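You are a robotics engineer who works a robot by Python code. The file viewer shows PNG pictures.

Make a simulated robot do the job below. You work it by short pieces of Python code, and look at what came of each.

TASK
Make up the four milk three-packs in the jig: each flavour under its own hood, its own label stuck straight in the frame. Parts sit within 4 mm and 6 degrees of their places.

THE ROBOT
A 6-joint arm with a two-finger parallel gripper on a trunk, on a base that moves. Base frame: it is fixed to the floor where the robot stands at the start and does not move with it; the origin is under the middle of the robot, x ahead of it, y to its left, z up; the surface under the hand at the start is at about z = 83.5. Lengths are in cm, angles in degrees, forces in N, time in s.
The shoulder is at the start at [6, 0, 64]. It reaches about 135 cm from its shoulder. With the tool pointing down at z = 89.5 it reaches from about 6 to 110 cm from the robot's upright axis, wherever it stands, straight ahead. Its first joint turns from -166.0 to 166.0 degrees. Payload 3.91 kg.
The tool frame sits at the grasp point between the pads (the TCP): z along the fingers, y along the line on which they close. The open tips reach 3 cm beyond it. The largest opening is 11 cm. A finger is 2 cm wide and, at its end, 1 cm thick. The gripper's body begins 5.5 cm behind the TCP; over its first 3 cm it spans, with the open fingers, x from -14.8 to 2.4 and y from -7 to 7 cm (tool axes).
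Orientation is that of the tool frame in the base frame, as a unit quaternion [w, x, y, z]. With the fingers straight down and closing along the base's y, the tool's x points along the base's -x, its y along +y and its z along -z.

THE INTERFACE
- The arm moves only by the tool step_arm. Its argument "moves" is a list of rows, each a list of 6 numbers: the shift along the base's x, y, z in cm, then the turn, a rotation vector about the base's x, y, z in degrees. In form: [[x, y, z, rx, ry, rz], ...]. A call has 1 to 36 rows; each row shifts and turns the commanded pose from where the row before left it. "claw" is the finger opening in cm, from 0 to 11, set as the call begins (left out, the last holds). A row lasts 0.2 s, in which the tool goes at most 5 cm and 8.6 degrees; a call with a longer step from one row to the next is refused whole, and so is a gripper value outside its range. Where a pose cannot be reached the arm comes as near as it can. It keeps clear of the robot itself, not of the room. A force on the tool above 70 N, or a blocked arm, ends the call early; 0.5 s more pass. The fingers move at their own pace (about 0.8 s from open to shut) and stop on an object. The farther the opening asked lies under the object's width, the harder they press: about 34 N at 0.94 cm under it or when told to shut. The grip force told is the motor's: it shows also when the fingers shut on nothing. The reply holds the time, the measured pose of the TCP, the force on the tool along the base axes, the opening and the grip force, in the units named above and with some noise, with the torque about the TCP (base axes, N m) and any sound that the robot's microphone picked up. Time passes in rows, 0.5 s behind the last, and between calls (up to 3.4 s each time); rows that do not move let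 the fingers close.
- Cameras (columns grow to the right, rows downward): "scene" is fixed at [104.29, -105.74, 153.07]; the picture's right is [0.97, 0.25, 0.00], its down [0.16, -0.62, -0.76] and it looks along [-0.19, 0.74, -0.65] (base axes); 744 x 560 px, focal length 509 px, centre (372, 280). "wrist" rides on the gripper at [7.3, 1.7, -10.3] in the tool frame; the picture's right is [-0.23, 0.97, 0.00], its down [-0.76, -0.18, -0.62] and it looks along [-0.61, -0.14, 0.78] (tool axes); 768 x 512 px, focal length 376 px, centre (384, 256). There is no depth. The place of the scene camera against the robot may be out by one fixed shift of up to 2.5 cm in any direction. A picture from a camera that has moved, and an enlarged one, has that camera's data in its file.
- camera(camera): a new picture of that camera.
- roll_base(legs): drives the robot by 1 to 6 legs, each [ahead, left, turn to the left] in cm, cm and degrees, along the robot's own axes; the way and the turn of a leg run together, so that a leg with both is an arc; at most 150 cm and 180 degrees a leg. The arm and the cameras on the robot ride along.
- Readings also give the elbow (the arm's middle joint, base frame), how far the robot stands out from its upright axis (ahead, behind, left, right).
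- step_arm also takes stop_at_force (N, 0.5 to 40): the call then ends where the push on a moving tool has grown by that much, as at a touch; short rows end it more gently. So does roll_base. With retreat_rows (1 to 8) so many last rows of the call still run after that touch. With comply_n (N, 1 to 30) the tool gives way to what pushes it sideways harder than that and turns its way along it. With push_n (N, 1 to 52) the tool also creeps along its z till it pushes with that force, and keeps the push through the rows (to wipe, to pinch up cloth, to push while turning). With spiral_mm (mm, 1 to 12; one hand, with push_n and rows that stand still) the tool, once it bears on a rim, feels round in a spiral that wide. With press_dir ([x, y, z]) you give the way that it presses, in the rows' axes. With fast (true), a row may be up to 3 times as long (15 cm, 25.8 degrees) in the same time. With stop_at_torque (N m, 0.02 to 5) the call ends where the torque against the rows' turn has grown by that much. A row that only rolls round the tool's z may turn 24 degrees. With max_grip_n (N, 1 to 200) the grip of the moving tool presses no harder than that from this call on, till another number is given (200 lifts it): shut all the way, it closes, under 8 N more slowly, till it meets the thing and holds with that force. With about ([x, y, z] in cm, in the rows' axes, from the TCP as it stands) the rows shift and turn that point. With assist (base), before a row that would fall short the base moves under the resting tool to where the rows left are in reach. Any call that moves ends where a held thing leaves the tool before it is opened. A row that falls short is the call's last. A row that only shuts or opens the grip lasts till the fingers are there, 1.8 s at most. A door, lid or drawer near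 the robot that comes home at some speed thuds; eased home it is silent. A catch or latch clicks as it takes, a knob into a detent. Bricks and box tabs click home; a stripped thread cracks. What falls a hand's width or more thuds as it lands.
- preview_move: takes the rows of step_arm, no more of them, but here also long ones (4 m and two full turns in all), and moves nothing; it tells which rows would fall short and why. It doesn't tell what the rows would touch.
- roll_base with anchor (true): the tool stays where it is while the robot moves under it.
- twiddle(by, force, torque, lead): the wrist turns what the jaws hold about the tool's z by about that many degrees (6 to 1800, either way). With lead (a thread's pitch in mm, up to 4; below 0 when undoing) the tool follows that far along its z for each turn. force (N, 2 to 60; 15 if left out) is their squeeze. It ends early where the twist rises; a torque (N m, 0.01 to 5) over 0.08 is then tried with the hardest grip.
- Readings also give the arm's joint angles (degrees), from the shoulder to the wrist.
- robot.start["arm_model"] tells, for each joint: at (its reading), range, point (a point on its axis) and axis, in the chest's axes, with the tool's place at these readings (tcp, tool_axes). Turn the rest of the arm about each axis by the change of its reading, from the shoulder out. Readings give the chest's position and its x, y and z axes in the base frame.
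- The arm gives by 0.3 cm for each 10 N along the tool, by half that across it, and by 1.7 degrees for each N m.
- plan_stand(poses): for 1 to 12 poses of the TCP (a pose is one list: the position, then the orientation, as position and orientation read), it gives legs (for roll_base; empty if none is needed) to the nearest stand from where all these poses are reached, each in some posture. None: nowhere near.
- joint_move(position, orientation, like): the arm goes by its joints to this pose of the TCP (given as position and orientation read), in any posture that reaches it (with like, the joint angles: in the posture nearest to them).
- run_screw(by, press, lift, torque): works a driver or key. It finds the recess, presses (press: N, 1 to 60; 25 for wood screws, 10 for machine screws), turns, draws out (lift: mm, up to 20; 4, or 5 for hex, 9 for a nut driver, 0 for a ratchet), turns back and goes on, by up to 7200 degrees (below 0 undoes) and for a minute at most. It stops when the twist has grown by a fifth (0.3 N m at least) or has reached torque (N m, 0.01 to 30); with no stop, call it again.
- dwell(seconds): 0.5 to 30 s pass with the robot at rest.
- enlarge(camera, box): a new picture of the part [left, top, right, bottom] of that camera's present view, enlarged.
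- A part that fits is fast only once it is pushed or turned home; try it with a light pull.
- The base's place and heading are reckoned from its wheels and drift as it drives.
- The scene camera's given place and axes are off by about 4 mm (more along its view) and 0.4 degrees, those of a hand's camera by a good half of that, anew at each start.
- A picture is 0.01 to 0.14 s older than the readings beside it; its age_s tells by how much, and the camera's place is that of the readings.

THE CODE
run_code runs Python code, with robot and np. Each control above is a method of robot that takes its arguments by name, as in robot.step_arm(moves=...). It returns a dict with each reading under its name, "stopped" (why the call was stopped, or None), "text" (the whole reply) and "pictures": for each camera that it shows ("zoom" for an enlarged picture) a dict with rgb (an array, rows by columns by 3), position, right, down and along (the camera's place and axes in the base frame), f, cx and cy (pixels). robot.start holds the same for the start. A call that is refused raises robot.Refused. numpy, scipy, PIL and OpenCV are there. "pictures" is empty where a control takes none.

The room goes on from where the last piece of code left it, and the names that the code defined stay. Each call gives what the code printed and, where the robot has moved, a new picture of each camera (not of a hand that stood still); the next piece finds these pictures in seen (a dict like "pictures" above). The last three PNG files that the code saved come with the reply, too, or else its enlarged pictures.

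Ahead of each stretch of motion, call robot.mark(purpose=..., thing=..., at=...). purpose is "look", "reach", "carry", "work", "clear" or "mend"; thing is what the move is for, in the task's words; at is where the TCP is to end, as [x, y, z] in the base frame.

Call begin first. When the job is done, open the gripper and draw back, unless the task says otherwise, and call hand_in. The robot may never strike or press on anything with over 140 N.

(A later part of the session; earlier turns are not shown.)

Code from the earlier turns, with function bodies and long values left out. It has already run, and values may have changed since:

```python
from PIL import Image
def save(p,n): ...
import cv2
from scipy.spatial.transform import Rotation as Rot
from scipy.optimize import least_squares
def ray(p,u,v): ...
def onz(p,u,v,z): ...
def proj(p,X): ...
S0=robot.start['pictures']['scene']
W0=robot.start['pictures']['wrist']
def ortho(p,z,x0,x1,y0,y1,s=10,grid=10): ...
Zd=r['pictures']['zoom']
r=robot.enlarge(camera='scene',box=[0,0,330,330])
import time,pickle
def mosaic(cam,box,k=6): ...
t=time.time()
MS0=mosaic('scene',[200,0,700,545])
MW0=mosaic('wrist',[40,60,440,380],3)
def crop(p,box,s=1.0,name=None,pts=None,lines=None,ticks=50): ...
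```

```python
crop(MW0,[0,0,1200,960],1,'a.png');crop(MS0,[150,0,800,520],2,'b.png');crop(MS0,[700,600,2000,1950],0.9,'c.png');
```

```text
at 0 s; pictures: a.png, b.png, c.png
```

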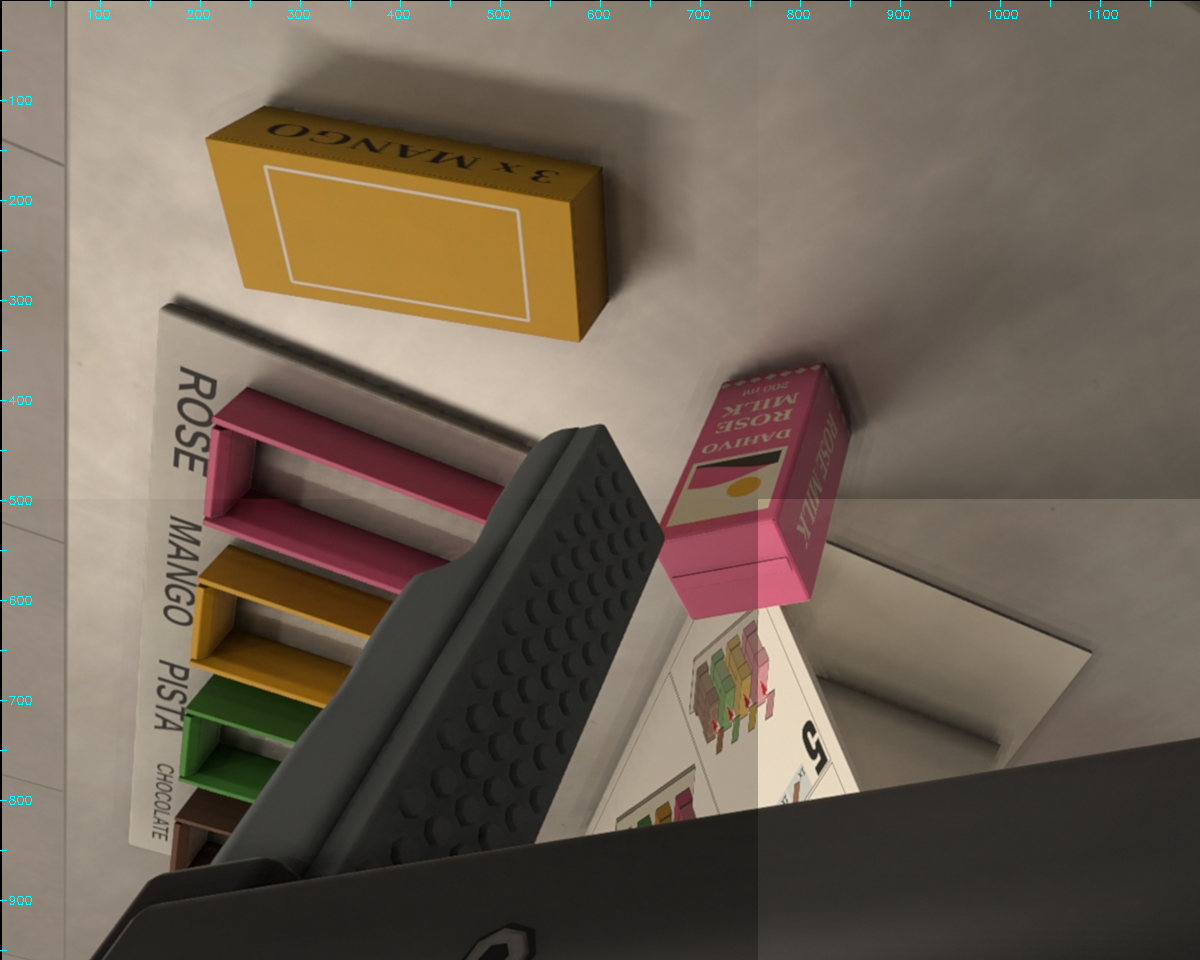

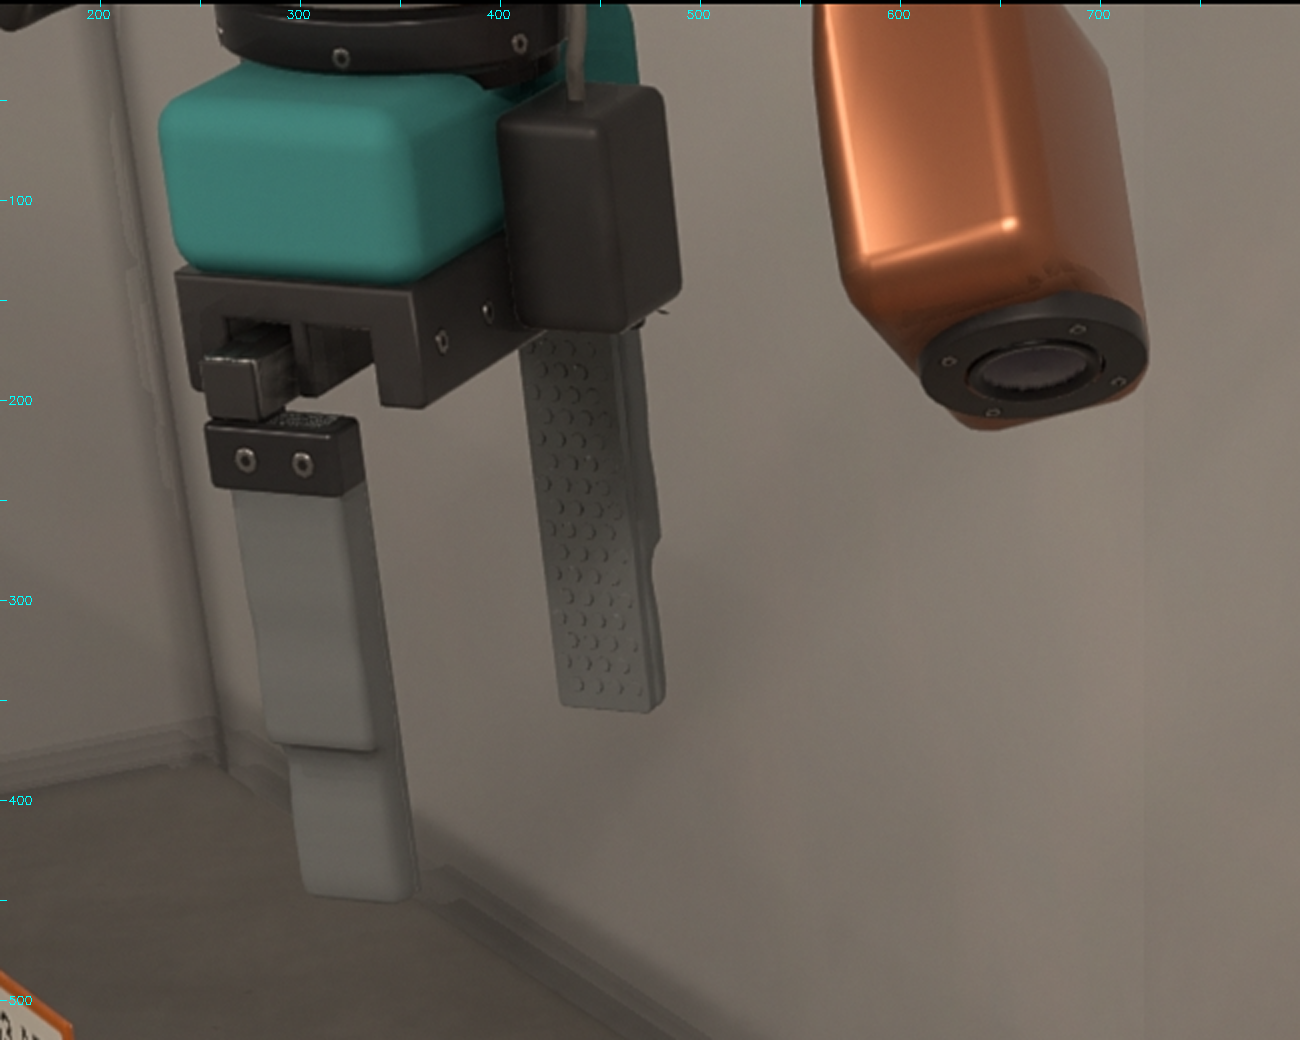

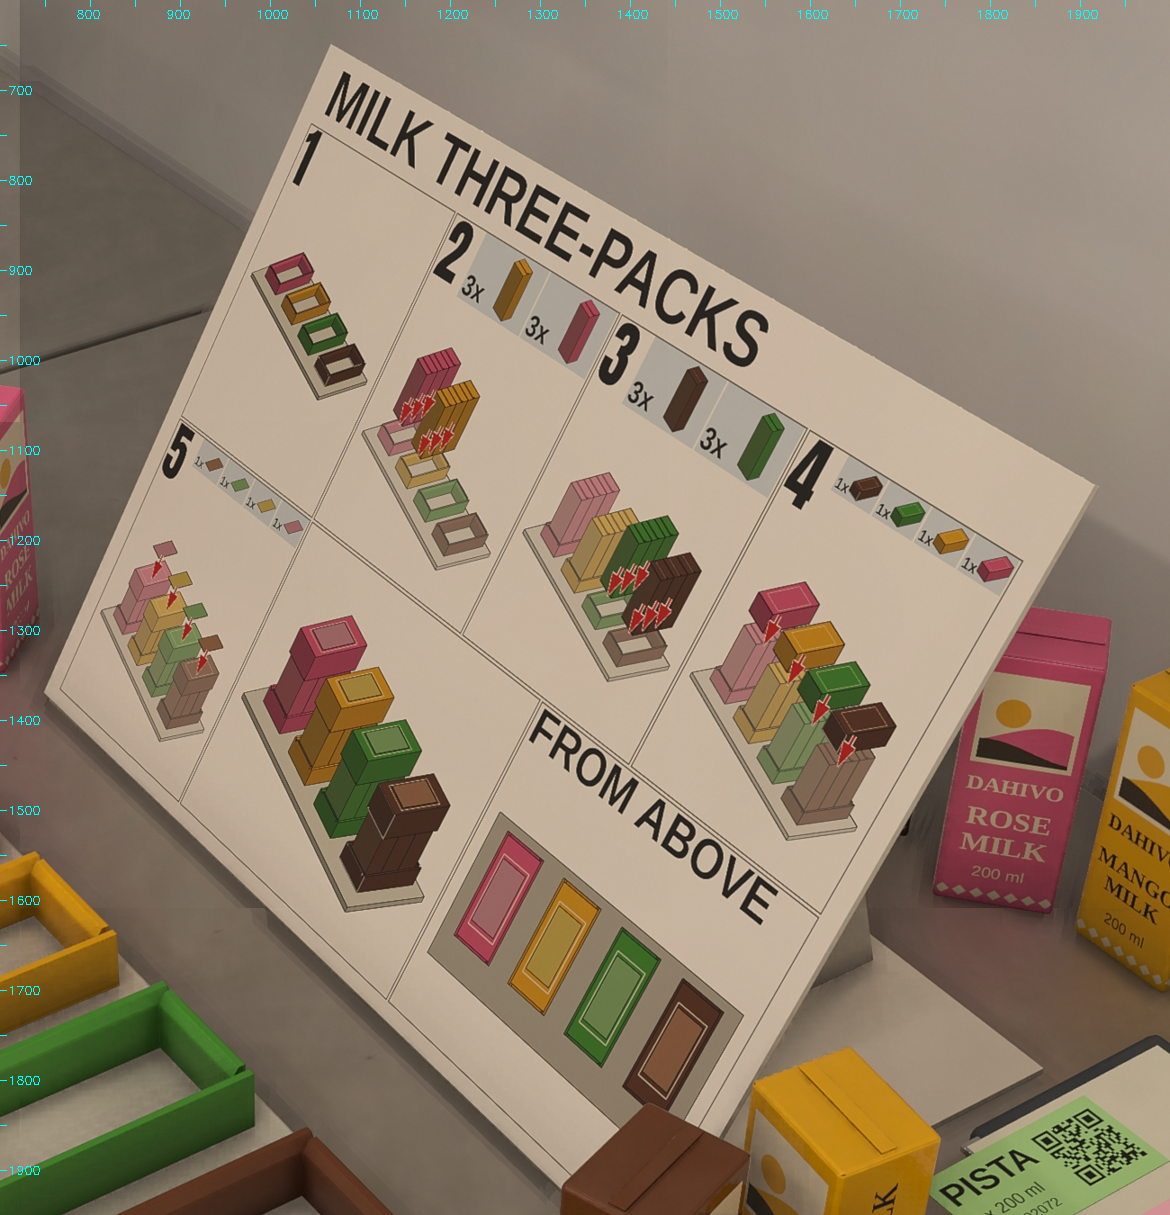

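```python
def Rz(a): 
    a=np.radians(a); return np.array([[np.cos(a),-np.sin(a),0],[np.sin(a),np.cos(a),0],[0,0,1]])
def adj(p,d):
    R=Rot.from_rotvec(np.radians(d[3:6])).as_matrix()
    q=dict(p); q['position']=np.array(p['position'])+d[:3]
    for k in ('right','down','along'): q[k]=R@np.array(p[k])
    return q
# box corner: (sx along yaw, sy left of it, top?) 
def corner(x,y,yaw,L,W,H,z0,c): return np.array([x,y,z0])+Rz(yaw)@np.array([c[0]*L/2,c[1]*W/2,c[2]*H])
obsS={
 'hM':[((-1,1,1),(138,1368)),((-1,-1,1),(235,1421)),((1,-1,1),(476,1280)),((1,1,1),(378,1233)),((-1,1,0),(155,1448)),((-1,-1,0),(249,1502)),((1,-1,0),(486,1361))],
 'hR':[((-1,1,1),(924,2537)),((-1,-1,1),(1045,2706)),((1,-1,1),(1448,2472)),((1,1,1),(1317,2323)),((-1,1,0),(928,2622)),((-1,-1,0),(1045,2790)),((1,-1,0),(1436,2557))],
 'hP':[((1,1,1),(1534,2630)),((1,-1,1),(1698,2801))],
 'hC':[((1,1,1),(2316,1683)),((1,-1,1),(2461,1772)),((1,-1,0),(2427,1858))],
 'R1':[((-1,1,1),(593,1077)),((-1,-1,1),(687,1088)),((1,-1,1),(730,1031)),((1,1,1),(640,1019)),((-1,1,0),(618,1335)),((-1,-1,0),(704,1348)),((1,-1,0),(746,1290))],
 'P1':[((-1,1,1),(992,2081)),((-1,-1,1),(1118,2137)),((1,-1,1),(1209,2019)),((1,1,1),(1083,1966)),((-1,1,0),(996,2372)),((-1,-1,0),(1114,2425)),((1,-1,0),(1193,2310))],
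 'C1':[((-1,1,1),(1323,1918)),((-1,-1,1),(1438,1977)),((1,-1,1),(1535,1879)),((1,1,1),(1420,1823)),((-1,1,0),(1298,2206)),((-1,-1,0),(1405,2266)),((1,-1,0),(1494,2168))],
 'M1':[((-1,1,1),(1535,1803)),((1,1,1),(1645,1763)),((1,-1,1),(1746,1864)),((-1,-1,1),(1634,1907))],
 'P2':[((-1,1,1),(1646,2053)),((1,1,1),(1796,1995)),((1,-1,1),(1886,2091)),((-1,-1,1),(1732,2153)),((1,-1,0),(1810,2379))],
 'C2':[((-1,1,1),(1514,2168)),((1,1,1),(1647,2125)),((1,-1,1),(1746,2262)),((-1,-1,1),(1610,2308)),((-1,1,0),(1470,2457)),((-1,-1,0),(1555,2595)),((1,-1,0),(1679,2552))],
 'P3':[((-1,1,1),(1841,2346)),((1,1,1),(2015,2291)),((1,-1,1),(2107,2413)),((-1,-1,1),(1930,2471)),((-1,1,0),(1764,2634)),((-1,-1,0),(1841,2753)),((1,-1,0),(2004,2697))],
 'R2':[((1,1,1),(1935,1286)),((1,-1,1),(1928,1344)),((-1,-1,0),(1735,1595)),((1,-1,0),(1867,1616))],
 'M2':[((-1,1,1),(1957,1361)),((1,1,1),(2034,1326)),((1,-1,1),(2142,1392)),((-1,-1,1),(2065,1429)),((-1,1,0),(1894,1635)),((-1,-1,0),(1993,1703)),((1,-1,0),(2068,1665))],
 'M3':[((-1,1,1),(2547,1743)),((1,1,1),(2580,1657)),((1,-1,1),(2715,1702)),((-1,-1,1),(2682,1792)),((-1,1,0),(2425,2028)),((-1,-1,0),(2551,2077))],
}
frS={'hM':[(186,1351),(260,1391),(430,1293),(354,1257)],'hR':[(1001,2519),(1097,2647),(1377,2485),(1275,2369)],
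     'hP':[(1217,2885),None,(1624,2823),(1496,2687)],'hC':[(2129,1813),(2243,1891),(2412,1782),(2298,1712)]}
obsW={'hM':[((-1,1,1),(205,138)),((-1,-1,1),(244,288)),((1,-1,1),(580,342)),((1,1,1),(570,201)),((-1,1,0),(265,106)),((1,1,0),(601,167)),((1,-1,0),(609,298))],
      'R1':[((-1,1,0),(724,381)),((1,1,0),(827,362)),((1,1,1),(778,518)),((1,-1,1),(812,601)),((-1,-1,1),(691,620)),((1,-1,0),(852,431))]}
frW={'hM':[(265,166),(293,282),(528,321),(518,211)]}
FC=[(-1,1,1),(-1,-1,1),(1,-1,1),(1,1,1)]
swap={'M1','C2','M2'} # yaw axis is the thin way for these
names=list(obsS)
x0=[0]*12+[83.5,4.8,3.8,12,13,5.5,4,9,4.3]
for n in names:
    P=np.array([onz(MS0,*uv,83.5+c[2]*(4 if n[0]=='h' else 12)) for c,uv in obsS[n]]); x0+=[P[:,0].mean(),P[:,1].mean(),50]
def res(x):
    S=adj(MS0,x[:6]); W=adj(MW0,x[6:12]); z0=x[12]; r=[]
    for i,n in enumerate(names):
        q=x[21+3*i:24+3*i]; d=x[16:19] if n[0]=='h' else (x[[14,13,15]] if n in swap else x[13:16])
        for cam,ob,fr,sg in ((S,obsS,frS,1.5),(W,obsW,frW,1.5)):
            for c,uv in ob.get(n,[]): r+=list((proj(cam,corner(*q,*d,z0,c))[0]-uv)/sg)
            for c,uv in zip(FC,fr.get(n,[])):
                if uv: r+=list((proj(cam,corner(*q,x[19],x[20],x[18],z0,c))[0]-uv)/sg)
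    for X,uv in (((46.75,13.86,114.25),(430,353)),((48.75,13.86,114.25),(477,357)),((46.75,1.86,114.25),(301,448)),((48.75,1.86,114.25),(355,453))):
        r+=list((proj(S,X)[0]-uv)/3)
    r+=list(x[:3]/1.5)+list(x[3:6]/.4)+list(x[6:9]/.2)+list(x[9:12]/.25)+[(z0-83.5)/.3]
    return np.array(r)
s=least_squares(res,x0,loss='soft_l1'); x=s.x; np.set_printoptions(precision=2,suppress=True,linewidth=150)
print(x[:21],np.sqrt(np.mean(s.fun**2)),s.fun[-21:])
TH=48.0
def uv_(p): return Rz(-(TH-90))[:2,:2]@np.array(p[:2])
for i,n in enumerate(names): print(n,x[21+3*i:24+3*i],uv_(x[21+3*i:23+3*i]))
X0=x.copy(); SA=adj(MS0,x[:6]); WA=adj(MW0,x[6:12]); Z0=x[12]
```

```text
[-0.58 -0.01 -0.19  0.21  0.06  0.11  0.02 -0.07 -0.21 -0.04 -0.01 -0.03 83.3   4.71  3.73 11.82 12.28  5.59  3.84  8.58  4.35] 0.6521014038913124 [ 0.23  0.2  -0.21  0.17  0.82  0.21 -0.91  0.06 -0.39 -0.   -0.13  0.52  0.14  0.27  0.09 -0.35 -1.03 -0.16 -0.06 -0.13 -0.66]
hM [ 50.97 -16.22  66.34] [48.73 22.05]
hR [ 95.82 -60.31  47.6 ] [111.57  19.3 ]
hP [103.04 -68.23  50.72] [122.23  18.24]
hC [123.51 -25.55  50.59] [108.88  63.66]
R1 [62.5  -6.22 88.22] [50.61 37.19]
P1 [ 91.62 -53.01  74.45] [103.56  21.91]
C1 [ 98.88 -45.31  66.19] [103.8   32.49]
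M1 [104.1  -41.25  41.73] [104.97  39.  ]
P2 [108.17 -49.43  40.68] [113.46  35.65]
C2 [105.32 -55.02  36.37] [115.08  29.58]
P3 [113.57 -57.9   34.81] [123.14  32.97]
R2 [108.59 -12.4   -1.1 ] [89.   63.44]
M2 [114.9  -15.24  48.84] [95.59 65.56]
M3 [131.33 -29.17  71.88] [117.11  66.19]
at 0 s; pictures: none, as the robot has not moved
```

```python
def U(P): return np.r_[uv_(P),P[2]]
def pz(u,v,z): return U(onz(SA,u,v,z))
def height(bot,top,z0):
    B=onz(SA,*bot,z0); s=least_squares(lambda h:proj(SA,B+[0,0,h[0]])[0]-top,[3]); return U(B),s.x,s.fun
print('table edge',[pz(*q,Z0) for q in ((800,2672),(957,2900),(100,1665),(257,1950))])
print('wall',[pz(*q,Z0) for q in ((2100,1597),(2630,1950),(2800,2070),(975,850))])
print('jig corner',pz(189,1598,Z0+.6),pz(1220,2062,Z0+.6))
for b,t in (((376,1681),(367,1621)),((697,1555),(693,1496)),((498,1835),(493,1774)),((832,1695),(829,1635)),((982,1851),(982,1789))): print('pocket',height(b,t,Z0+.6))
print('board bottom',pz(750,1369,Z0+.5),pz(1322,1917,Z0+.5))
print('foot',pz(1858,1788,Z0+.3),U(onz(WA,1092,652,Z0+.3)))
print('disp',height((2293,2472),(2352,2315),Z0),height((2497,2325),(2570,2178),Z0), pz(1748,2005,Z0))
print('hidden choc',pz(1708,1528,Z0))
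# board plane: bottom-left, top-left, top-right, bottom edge point; rectangle
def rb(x):
    O=np.array([x[0],x[1],Z0+.5]); eu=Rz(x[2])[:,0]; ev=Rz(x[2])[:,1]; up=ev*np.sin(np.radians(x[3]))+np.array([0,0,1])*np.cos(np.radians(x[3]))
    P=[O,O+up*x[4],O+up*x[4]+eu*x[5],O+eu*x[6],O+eu*x[5]+up*x[7]]
    return P
s=least_squares(lambda x:(proj(SA,np.array(rb(x)))-np.array([(750,1369),(1068,649),(1917,1139),(1322,1917),(1515,1835)])).ravel(),[68,-11,-42,15,30,40,38,3])
print(s.x,s.fun,[U(p) for p in rb(s.x)])
crop(MS0,[150,1400,1300,2350],1,'a.png');
```

```text
table edge [array([108.16,   9.69,  83.3 ]), array([115.55,   9.78,  83.3 ]), array([59.53,  8.9 , 83.3 ]), array([76.08,  8.07, 83.3 ])]
wall [array([95.86, 71.54, 83.3 ]), array([117.72,  71.71,  83.3 ]), array([123.79,  71.5 ,  83.3 ]), array([20.14, 70.78, 83.3 ])]
jig corner [58.38 12.78 83.9 ] [97.36 30.7  83.9 ]
pocket (array([66.44, 16.54, 83.9 ]), array([2.69]), array([-1.8 ,  0.32]))
pocket (array([66.22, 29.42, 83.9 ]), array([2.7]), array([-1.31,  0.12]))
pocket (array([76.01, 16.67, 83.9 ]), array([2.67]), array([-4.3 ,  0.66]))
pocket (array([75.86, 29.55, 83.9 ]), array([2.7]), array([-0.39,  0.02]))
pocket (array([85.43, 29.66, 83.9 ]), array([2.74]), array([-0.98,  0.01]))
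board bottom [56.51 37.07 83.8 ] [93.95 37.22 83.8 ]
foot [98.77 56.31 83.6 ] [56.36 56.25 83.6 ]
disp (array([125.  ,  46.53,  83.3 ]), array([6.56]), array([8.65, 3.83])) (array([124.88,  55.37,  83.3 ]), array([6.31]), array([-1.02, -0.5 ])) [104.04  46.36  83.3 ]
hidden choc [84.89 62.41 83.3 ]
[ 66.79 -10.23 -41.83  30.12  30.09  42.3   37.48   6.55] [ 0.04 -0.64  0.07  0.67 -0.25 -0.66 -0.36  0.37  0.52  0.3 ] [array([56.48, 37.09, 83.8 ]), array([ 56.44,  52.19, 109.83]), array([ 98.74,  52.31, 109.83]), array([93.96, 37.2 , 83.8 ]), array([98.78, 40.5 , 89.47])]
at 0 s; pictures: a.png
```

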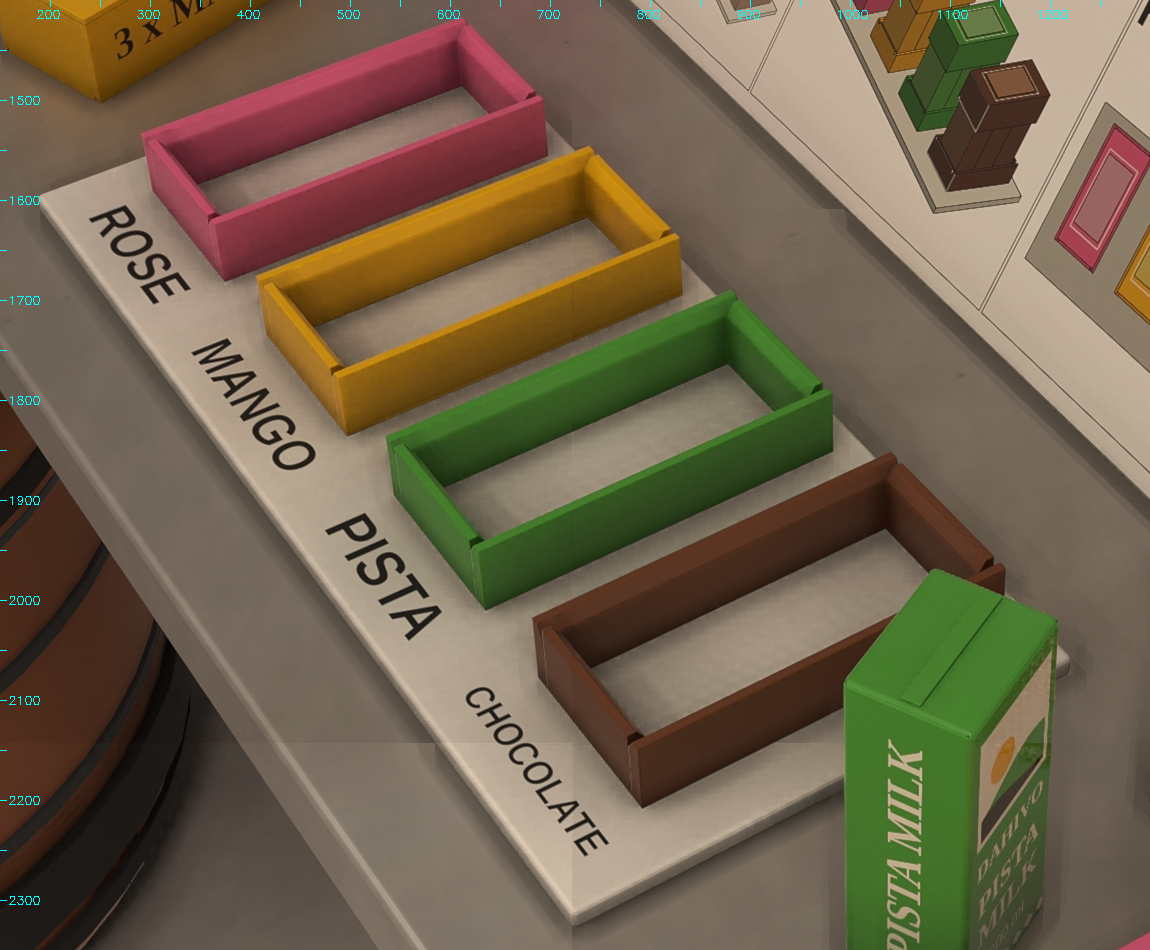

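```python
def qR(q): return Rot.from_quat([q[1],q[2],q[3],q[0]]).as_matrix()
def Rq(R):
    q=Rot.from_matrix(R).as_quat(); return [q[3],q[0],q[1],q[2]]
P0=np.array(robot.start['position']); R0=qR(robot.start['orientation'])
def ontool(p,u,v,ax,val,P=P0,R=R0):
    o,d=ray(p,u,v); o=R.T@(o-P); d=R.T@d; return o+d*(val-o[ax])/d[ax]
for q in ((20,462),(40,425),(85,365),(690,268),(768,345),(0,500),(760,390)): print(q,ontool(W0,*q,0,2.0))
print('scene rail')
for q in ((238,135),(356,146),(362,203),(341,203),(230,60),(360,65)): print(q,[ontool(SA,*q,1,y) for y in (-5,-5.5,-6)])
print('copper')
for q in ((667,183),(725,175),(640,215),(572,145),(557,30),(705,40)): print(q,[ontool(SA,*q,1,y) for y in (-2.5,0,2.5)])
print('white strip',U(onz(W0,20,410,0)),U(onz(W0,5,440,0)),U(onz(W0,20,410,83.3)))
r=robot.enlarge(camera='scene',box=[0,230,440,560]); save(r['pictures']['zoom'],'a.png')
r=robot.enlarge(camera='wrist',box=[0,300,200,512]); save(r['pictures']['zoom'],'b.png')
r=robot.enlarge(camera='wrist',box=[450,0,768,320]); save(r['pictures']['zoom'],'c.png')
```

```text
(20, 462) [ 2.   -5.74 -7.6 ]
(40, 425) [ 2.   -5.9  -6.94]
(85, 365) [ 2.   -5.87 -5.65]
(690, 268) [ 2.    5.77 -5.64]
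(768, 345) [ 2.    5.79 -7.22]
(0, 500) [ 2.   -5.59 -8.17]
(760, 390) [ 2.    5.28 -7.81]
scene rail
(238, 135) [array([ 2.55, -5.  , -7.45]), array([ 2.29, -5.5 , -7.58]), array([ 2.02, -6.  , -7.71])]
(356, 146) [array([-2.05, -5.  , -7.37]), array([-2.29, -5.5 , -7.5 ]), array([-2.54, -6.  , -7.63])]
(362, 203) [array([-1.99, -5.  , -5.47]), array([-2.24, -5.5 , -5.61]), array([-2.49, -6.  , -5.75])]
(341, 203) [array([-1.16, -5.  , -5.42]), array([-1.41, -5.5 , -5.55]), array([-1.66, -6.  , -5.69])]
(230, 60) [array([ 2.42, -5.  , -9.9 ]), array([  2.15,  -5.5 , -10.02]), array([  1.89,  -6.  , -10.14])]
(360, 65) [array([ -2.6 ,  -5.  , -10.03]), array([ -2.85,  -5.5 , -10.15]), array([ -3.09,  -6.  , -10.26])]
copper
(667, 183) [array([-12.86,  -2.5 ,  -6.25]), array([-11.9 ,   0.  ,  -5.59]), array([-10.93,   2.5 ,  -4.93])]
(725, 175) [array([-15.09,  -2.5 ,  -6.66]), array([-14.18,   0.  ,  -6.01]), array([-13.26,   2.5 ,  -5.36])]
(640, 215) [array([-11.73,  -2.5 ,  -5.1 ]), array([-10.74,   0.  ,  -4.42]), array([-9.75,  2.5 , -3.73])]
(572, 145) [array([-9.32, -2.5 , -7.29]), array([-8.27,  0.  , -6.65]), array([-7.23,  2.5 , -6.01])]
(557, 30) [array([ -9.13,  -2.5 , -11.  ]), array([ -8.08,   0.  , -10.44]), array([-7.03,  2.5 , -9.89])]
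(705, 40) [array([-14.64,  -2.5 , -10.98]), array([-13.72,   0.  , -10.43]), array([-12.79,   2.5 ,  -9.87])]
white strip [336.9  -60.81   0.  ] [389.37 -72.06   0.  ] [132.35   1.54  83.3 ]
at 0 s; pictures: a.png, b.png, c.png
```

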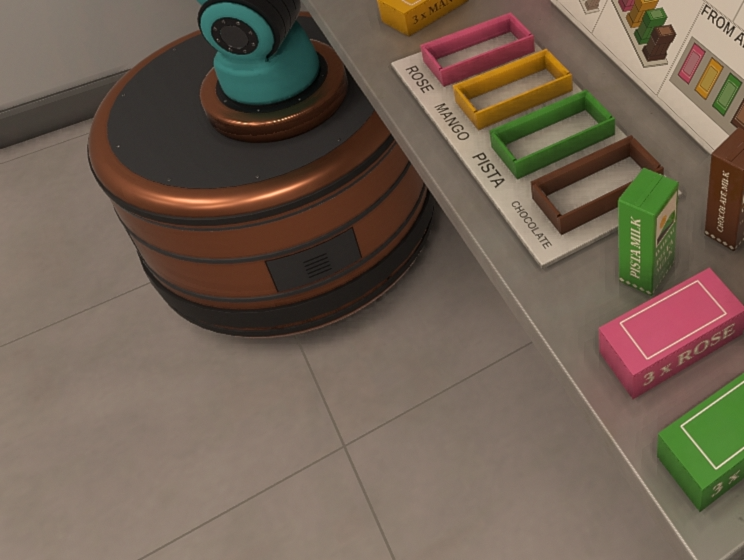

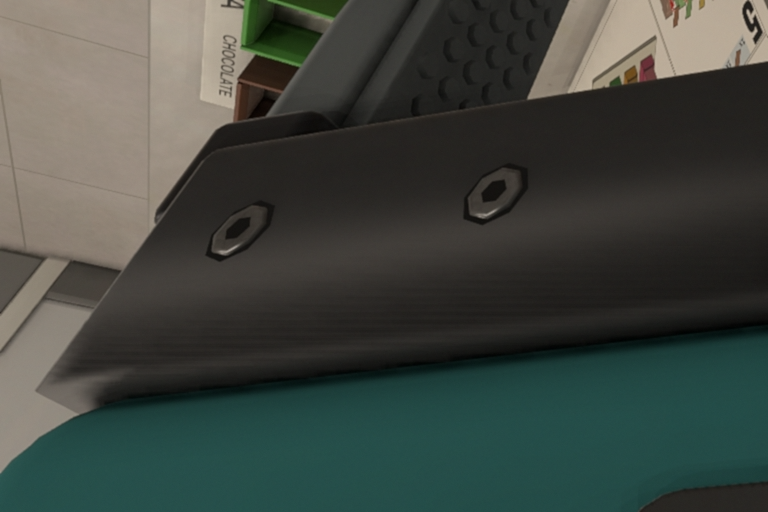

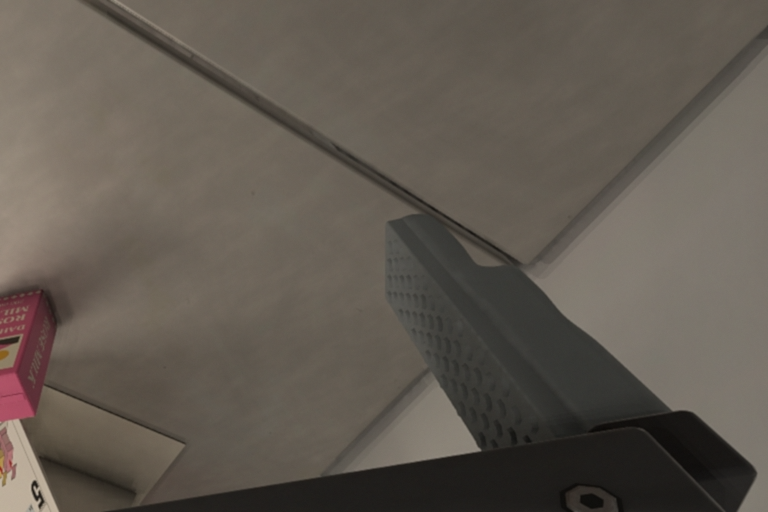

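```python
Za=robot.enlarge(camera='scene',box=[0,245,124,338])['pictures']['zoom']; crop(Za,[0,0,744,560],1.5,'a.png')
Zb=robot.enlarge(camera='scene',box=[190,0,314,93])['pictures']['zoom']
im=crop(Zb,[0,0,744,560],1.5); im=np.clip((im.astype(float)-70)*3,0,255).astype('uint8'); Image.fromarray(im).save('b.png')
im=crop(MS0,[1850,1400,3000,2300],1); im=np.clip((im.astype(float)-60)*2.2,0,255).astype('uint8'); Image.fromarray(im).save('c.png')
```

```text
at 0 s; pictures: a.png, b.png, c.png
```

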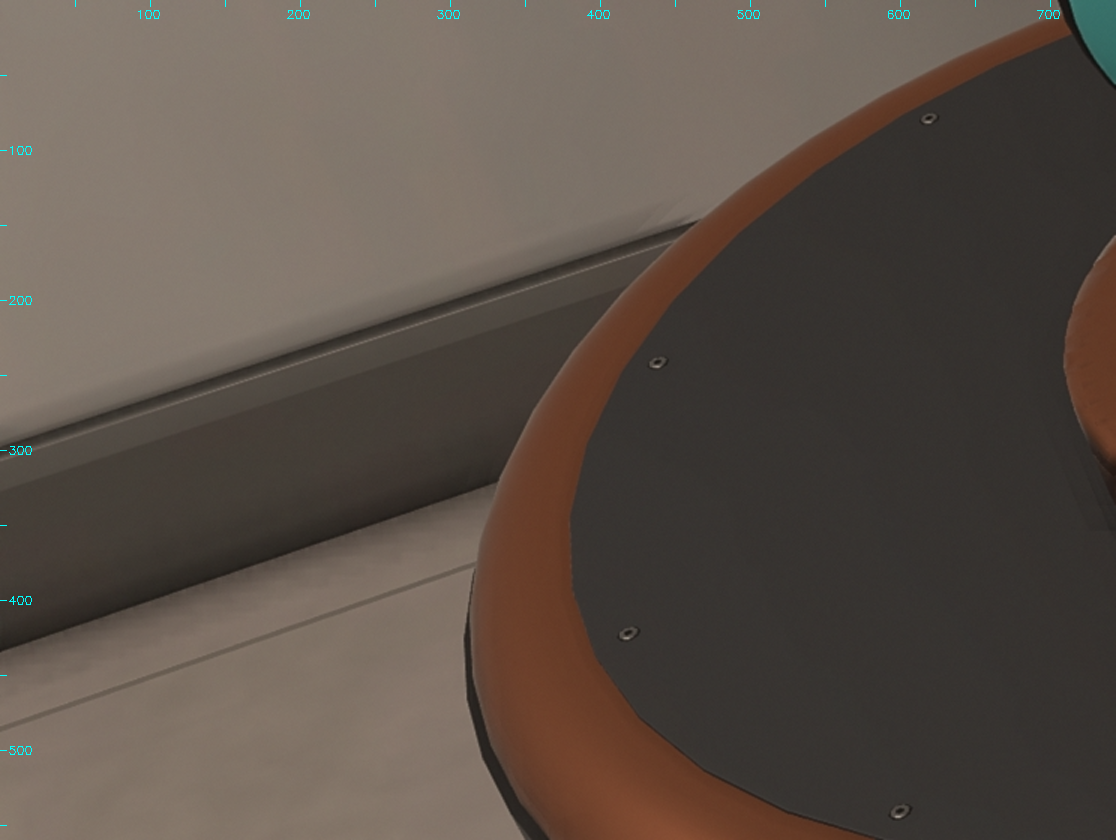

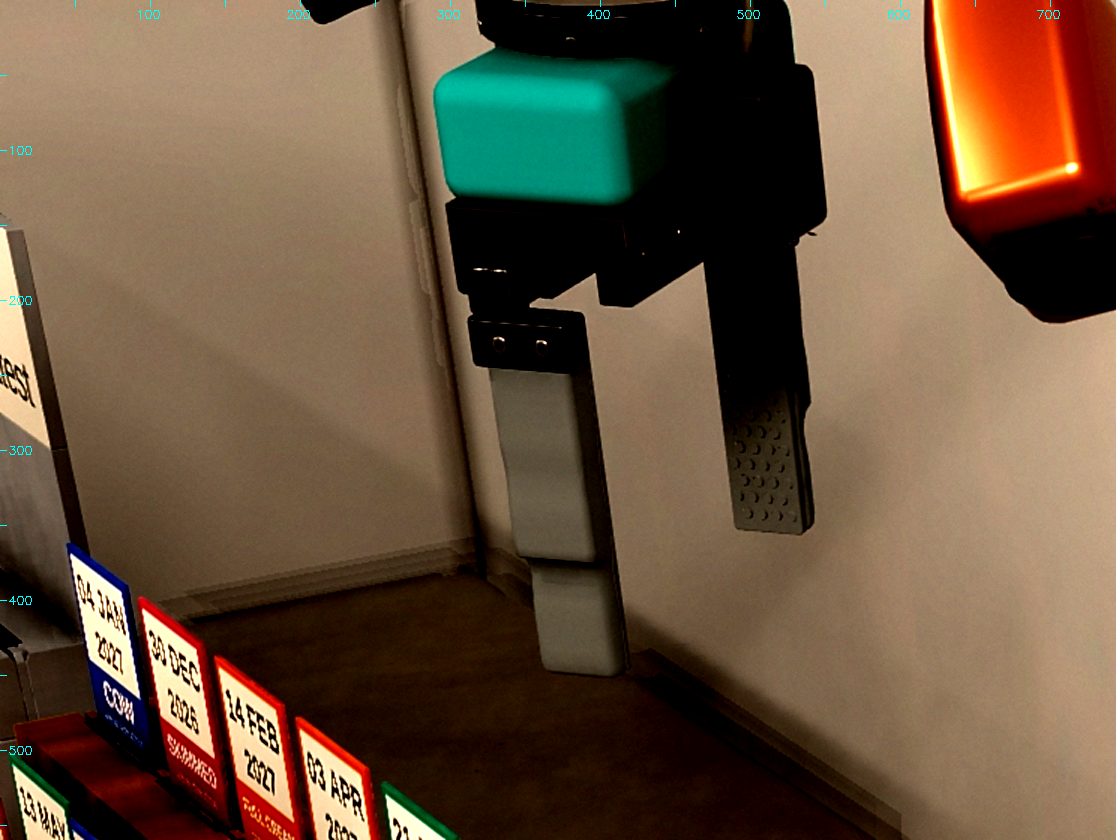

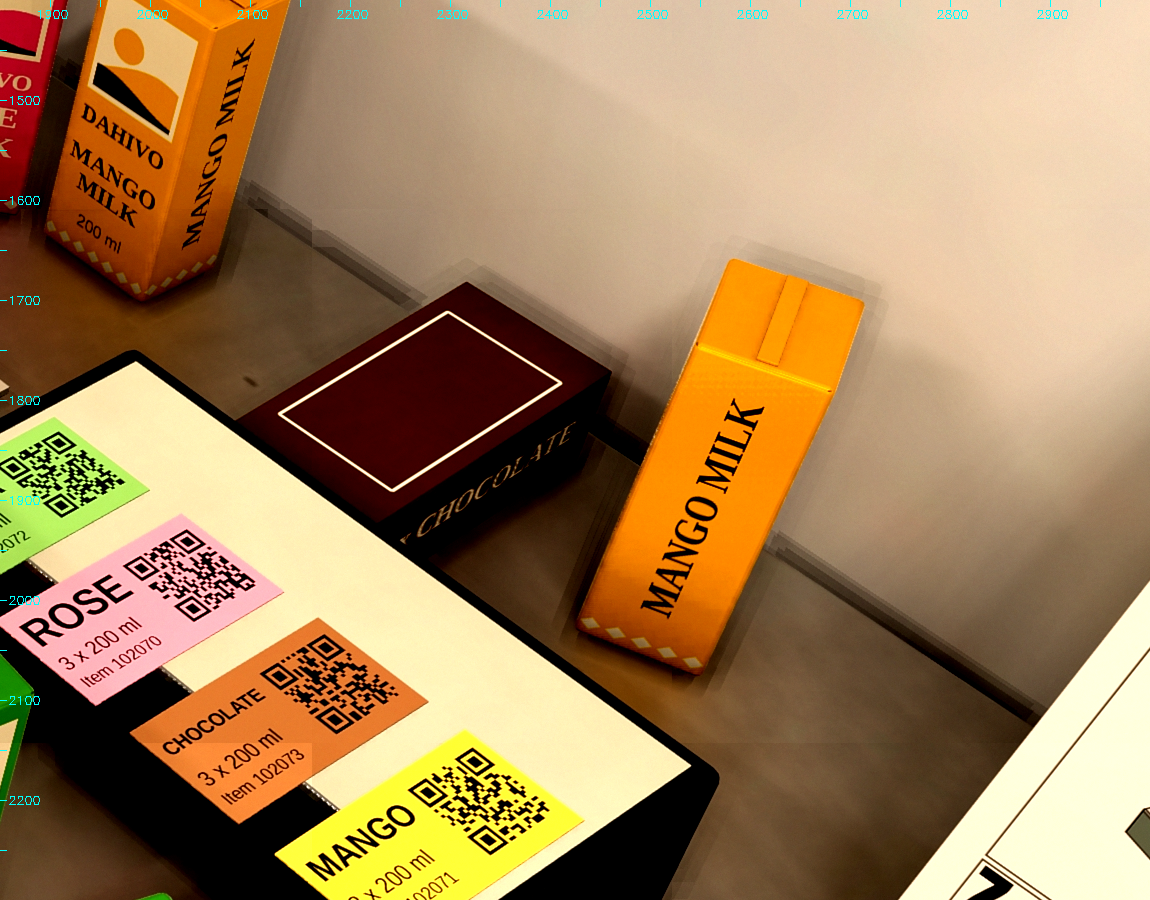

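```python
Za_=adj(Za,X0[:6]); Zb_=adj(Zb,X0[:6])
a=U(onz(Za_,0,434,0)); b=U(onz(Za_,332,321,0)); print('skirting foot',a,b)
for q in ((266,5),(290,170),(322,380)):
    o,d=ray(Zb_,*q); o=U(o); d=U(d)
    print(q,[ (o+d*(uw-o[0])/d[0]) for uw in (b[0]-1,b[0]-2)])
print('table corner',U(onz(Zb_,318,380,Z0)),'left edge',U(onz(Zb_,140,412,Z0)),'back edge',U(onz(Zb_,600,557,Z0)))
print('back edge wrist',U(onz(adj(W0,X0[6:12]),620,166,Z0)),U(onz(adj(W0,X0[6:12]),492,293,Z0)))
print('back edge scene',pz(2880,2125,Z0),pz(2630,1955,Z0),pz(2240,1700,Z0))
```

```text
skirting foot [-71.43 -56.74   0.  ] [-71.67 -35.04   0.  ]
(266, 5) [array([-72.67,  69.37, 107.57]), array([-73.67,  69.73, 107.37])]
(290, 170) [array([-72.67,  69.25,  97.45]), array([-73.67,  69.61,  97.2 ])]
(322, 380) [array([-72.67,  69.2 ,  83.59]), array([-73.67,  69.56,  83.28])]
table corner [-73.74  69.29  83.3 ] left edge [-73.89  56.12  83.3 ] back edge [-30.77  70.6   83.3 ]
back edge wrist [27.29 70.65 83.3 ] [52.62 70.7  83.3 ]
back edge scene [126.44  71.46  83.3 ] [117.86  71.52  83.3 ] [102.57  71.16  83.3 ]
at 0 s; pictures: none, as the robot has not moved
```

```python
TB=Rz(TH-90)
def B(p): return TB@np.array(p,float)      # table (u,v,z) -> base
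def U(P): return TB.T@np.array(P,float)
goal=B([92,-17,0])[:2]-np.array([0.03,-0.16]); th=np.radians(48)
V=np.array([[np.sin(th),-(1-np.cos(th))],[1-np.cos(th),np.sin(th)]])/th
al=np.linalg.solve(V,goal); print(goal,al)
robot.mark(purpose='reach',thing='mango milk carton',at=list(B([83.6,30.8,117.3])))
r=robot.roll_base(legs=[[float(al[0]),float(al[1]),48.0]]); print(r['text'])
print(U(r['position']),uv_(r['robot x, y, heading'][:2]))
```

```text
[ 56.96 -74.03] [ 22.58 -93.51]
time: 5.0
position: [82.26, -31.84, 117.41]
orientation: [-0.001, -0.406, 0.914, 0.0]
ft_force: [0.0, -0.3, 0.4]
ft_torque: [0.01, -0.01, 0.02]
finger_gap: 11.01
finger_force: 0.1
joint angles: [-11.4, -14.3, 0.0, 92.9, 0.0, 101.4, 11.4]
elbow: [55.07, -77.14, 122.59]
robot x, y, heading: [56.72, -73.07, 48.0]
stands out: [62.9, 30.5, 30.5, 30.5]
chest position: [60.48, -68.51, 63.93]
chest axes: [[0.6707, 0.7417, -0.0017], [-0.7417, 0.6707, -0.0003], [0.0009, 0.0014, 1.0]]
cut short: leg 1
[ 82.44  31.38 117.41] [ 91.04 -16.35]
at 5 s; pictures: scene, wrist
```

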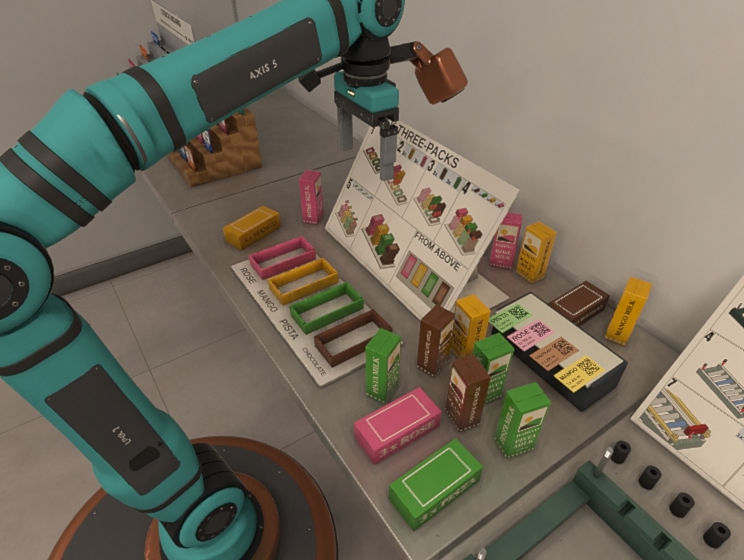

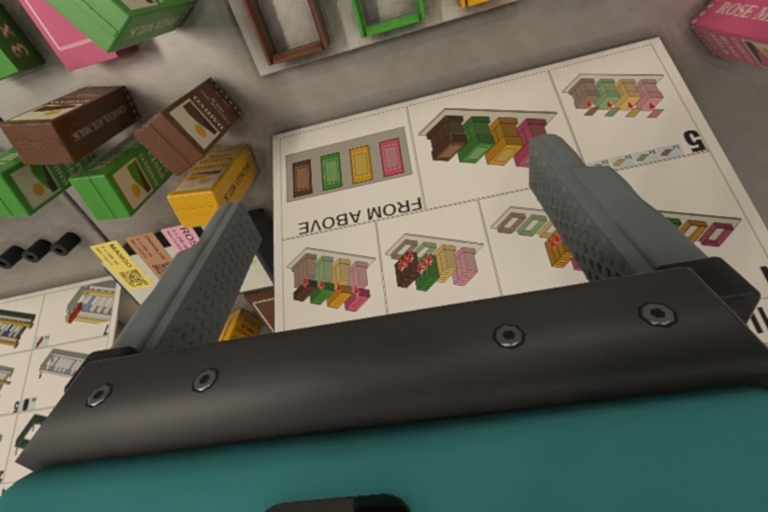

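```python
print({k:v for k,v in r.items() if k not in('pictures','text')})
st1=dict(r); P1_=np.array(r['position']); R1_=qR(r['orientation'])
MS1=mosaic('scene',[150,0,510,230],4)
MW1=mosaic('wrist',[0,0,768,340],3)
crop(MS1,[0,0,1440,920],1,'a.png');crop(MW1,[0,0,1200,1020],1,'b.png');crop(MW1,[1100,0,2304,800],1,'c.png');
```

```text
{'stopped': None, 'time': 5.0, 'position': [82.26, -31.84, 117.41], 'orientation': [-0.001, -0.406, 0.914, 0.0], 'ft_force': [0.0, -0.3, 0.4], 'ft_torque': [0.01, -0.01, 0.02], 'finger_gap': 11.01, 'finger_force': 0.1, 'joint angles': [-11.4, -14.3, 0.0, 92.9, 0.0, 101.4, 11.4], 'elbow': [55.07, -77.14, 122.59], 'robot x, y, heading': [56.72, -73.07, 48.0], 'stands out': [62.9, 30.5, 30.5, 30.5], 'chest position': [60.48, -68.51, 63.93], 'chest axes': [[0.6707, 0.7417, -0.0017], [-0.7417, 0.6707, -0.0003], [0.0009, 0.0014, 1.0]], 'cut short': 'leg 1'}
at 5 s; pictures: a.png, b.png, c.png
```

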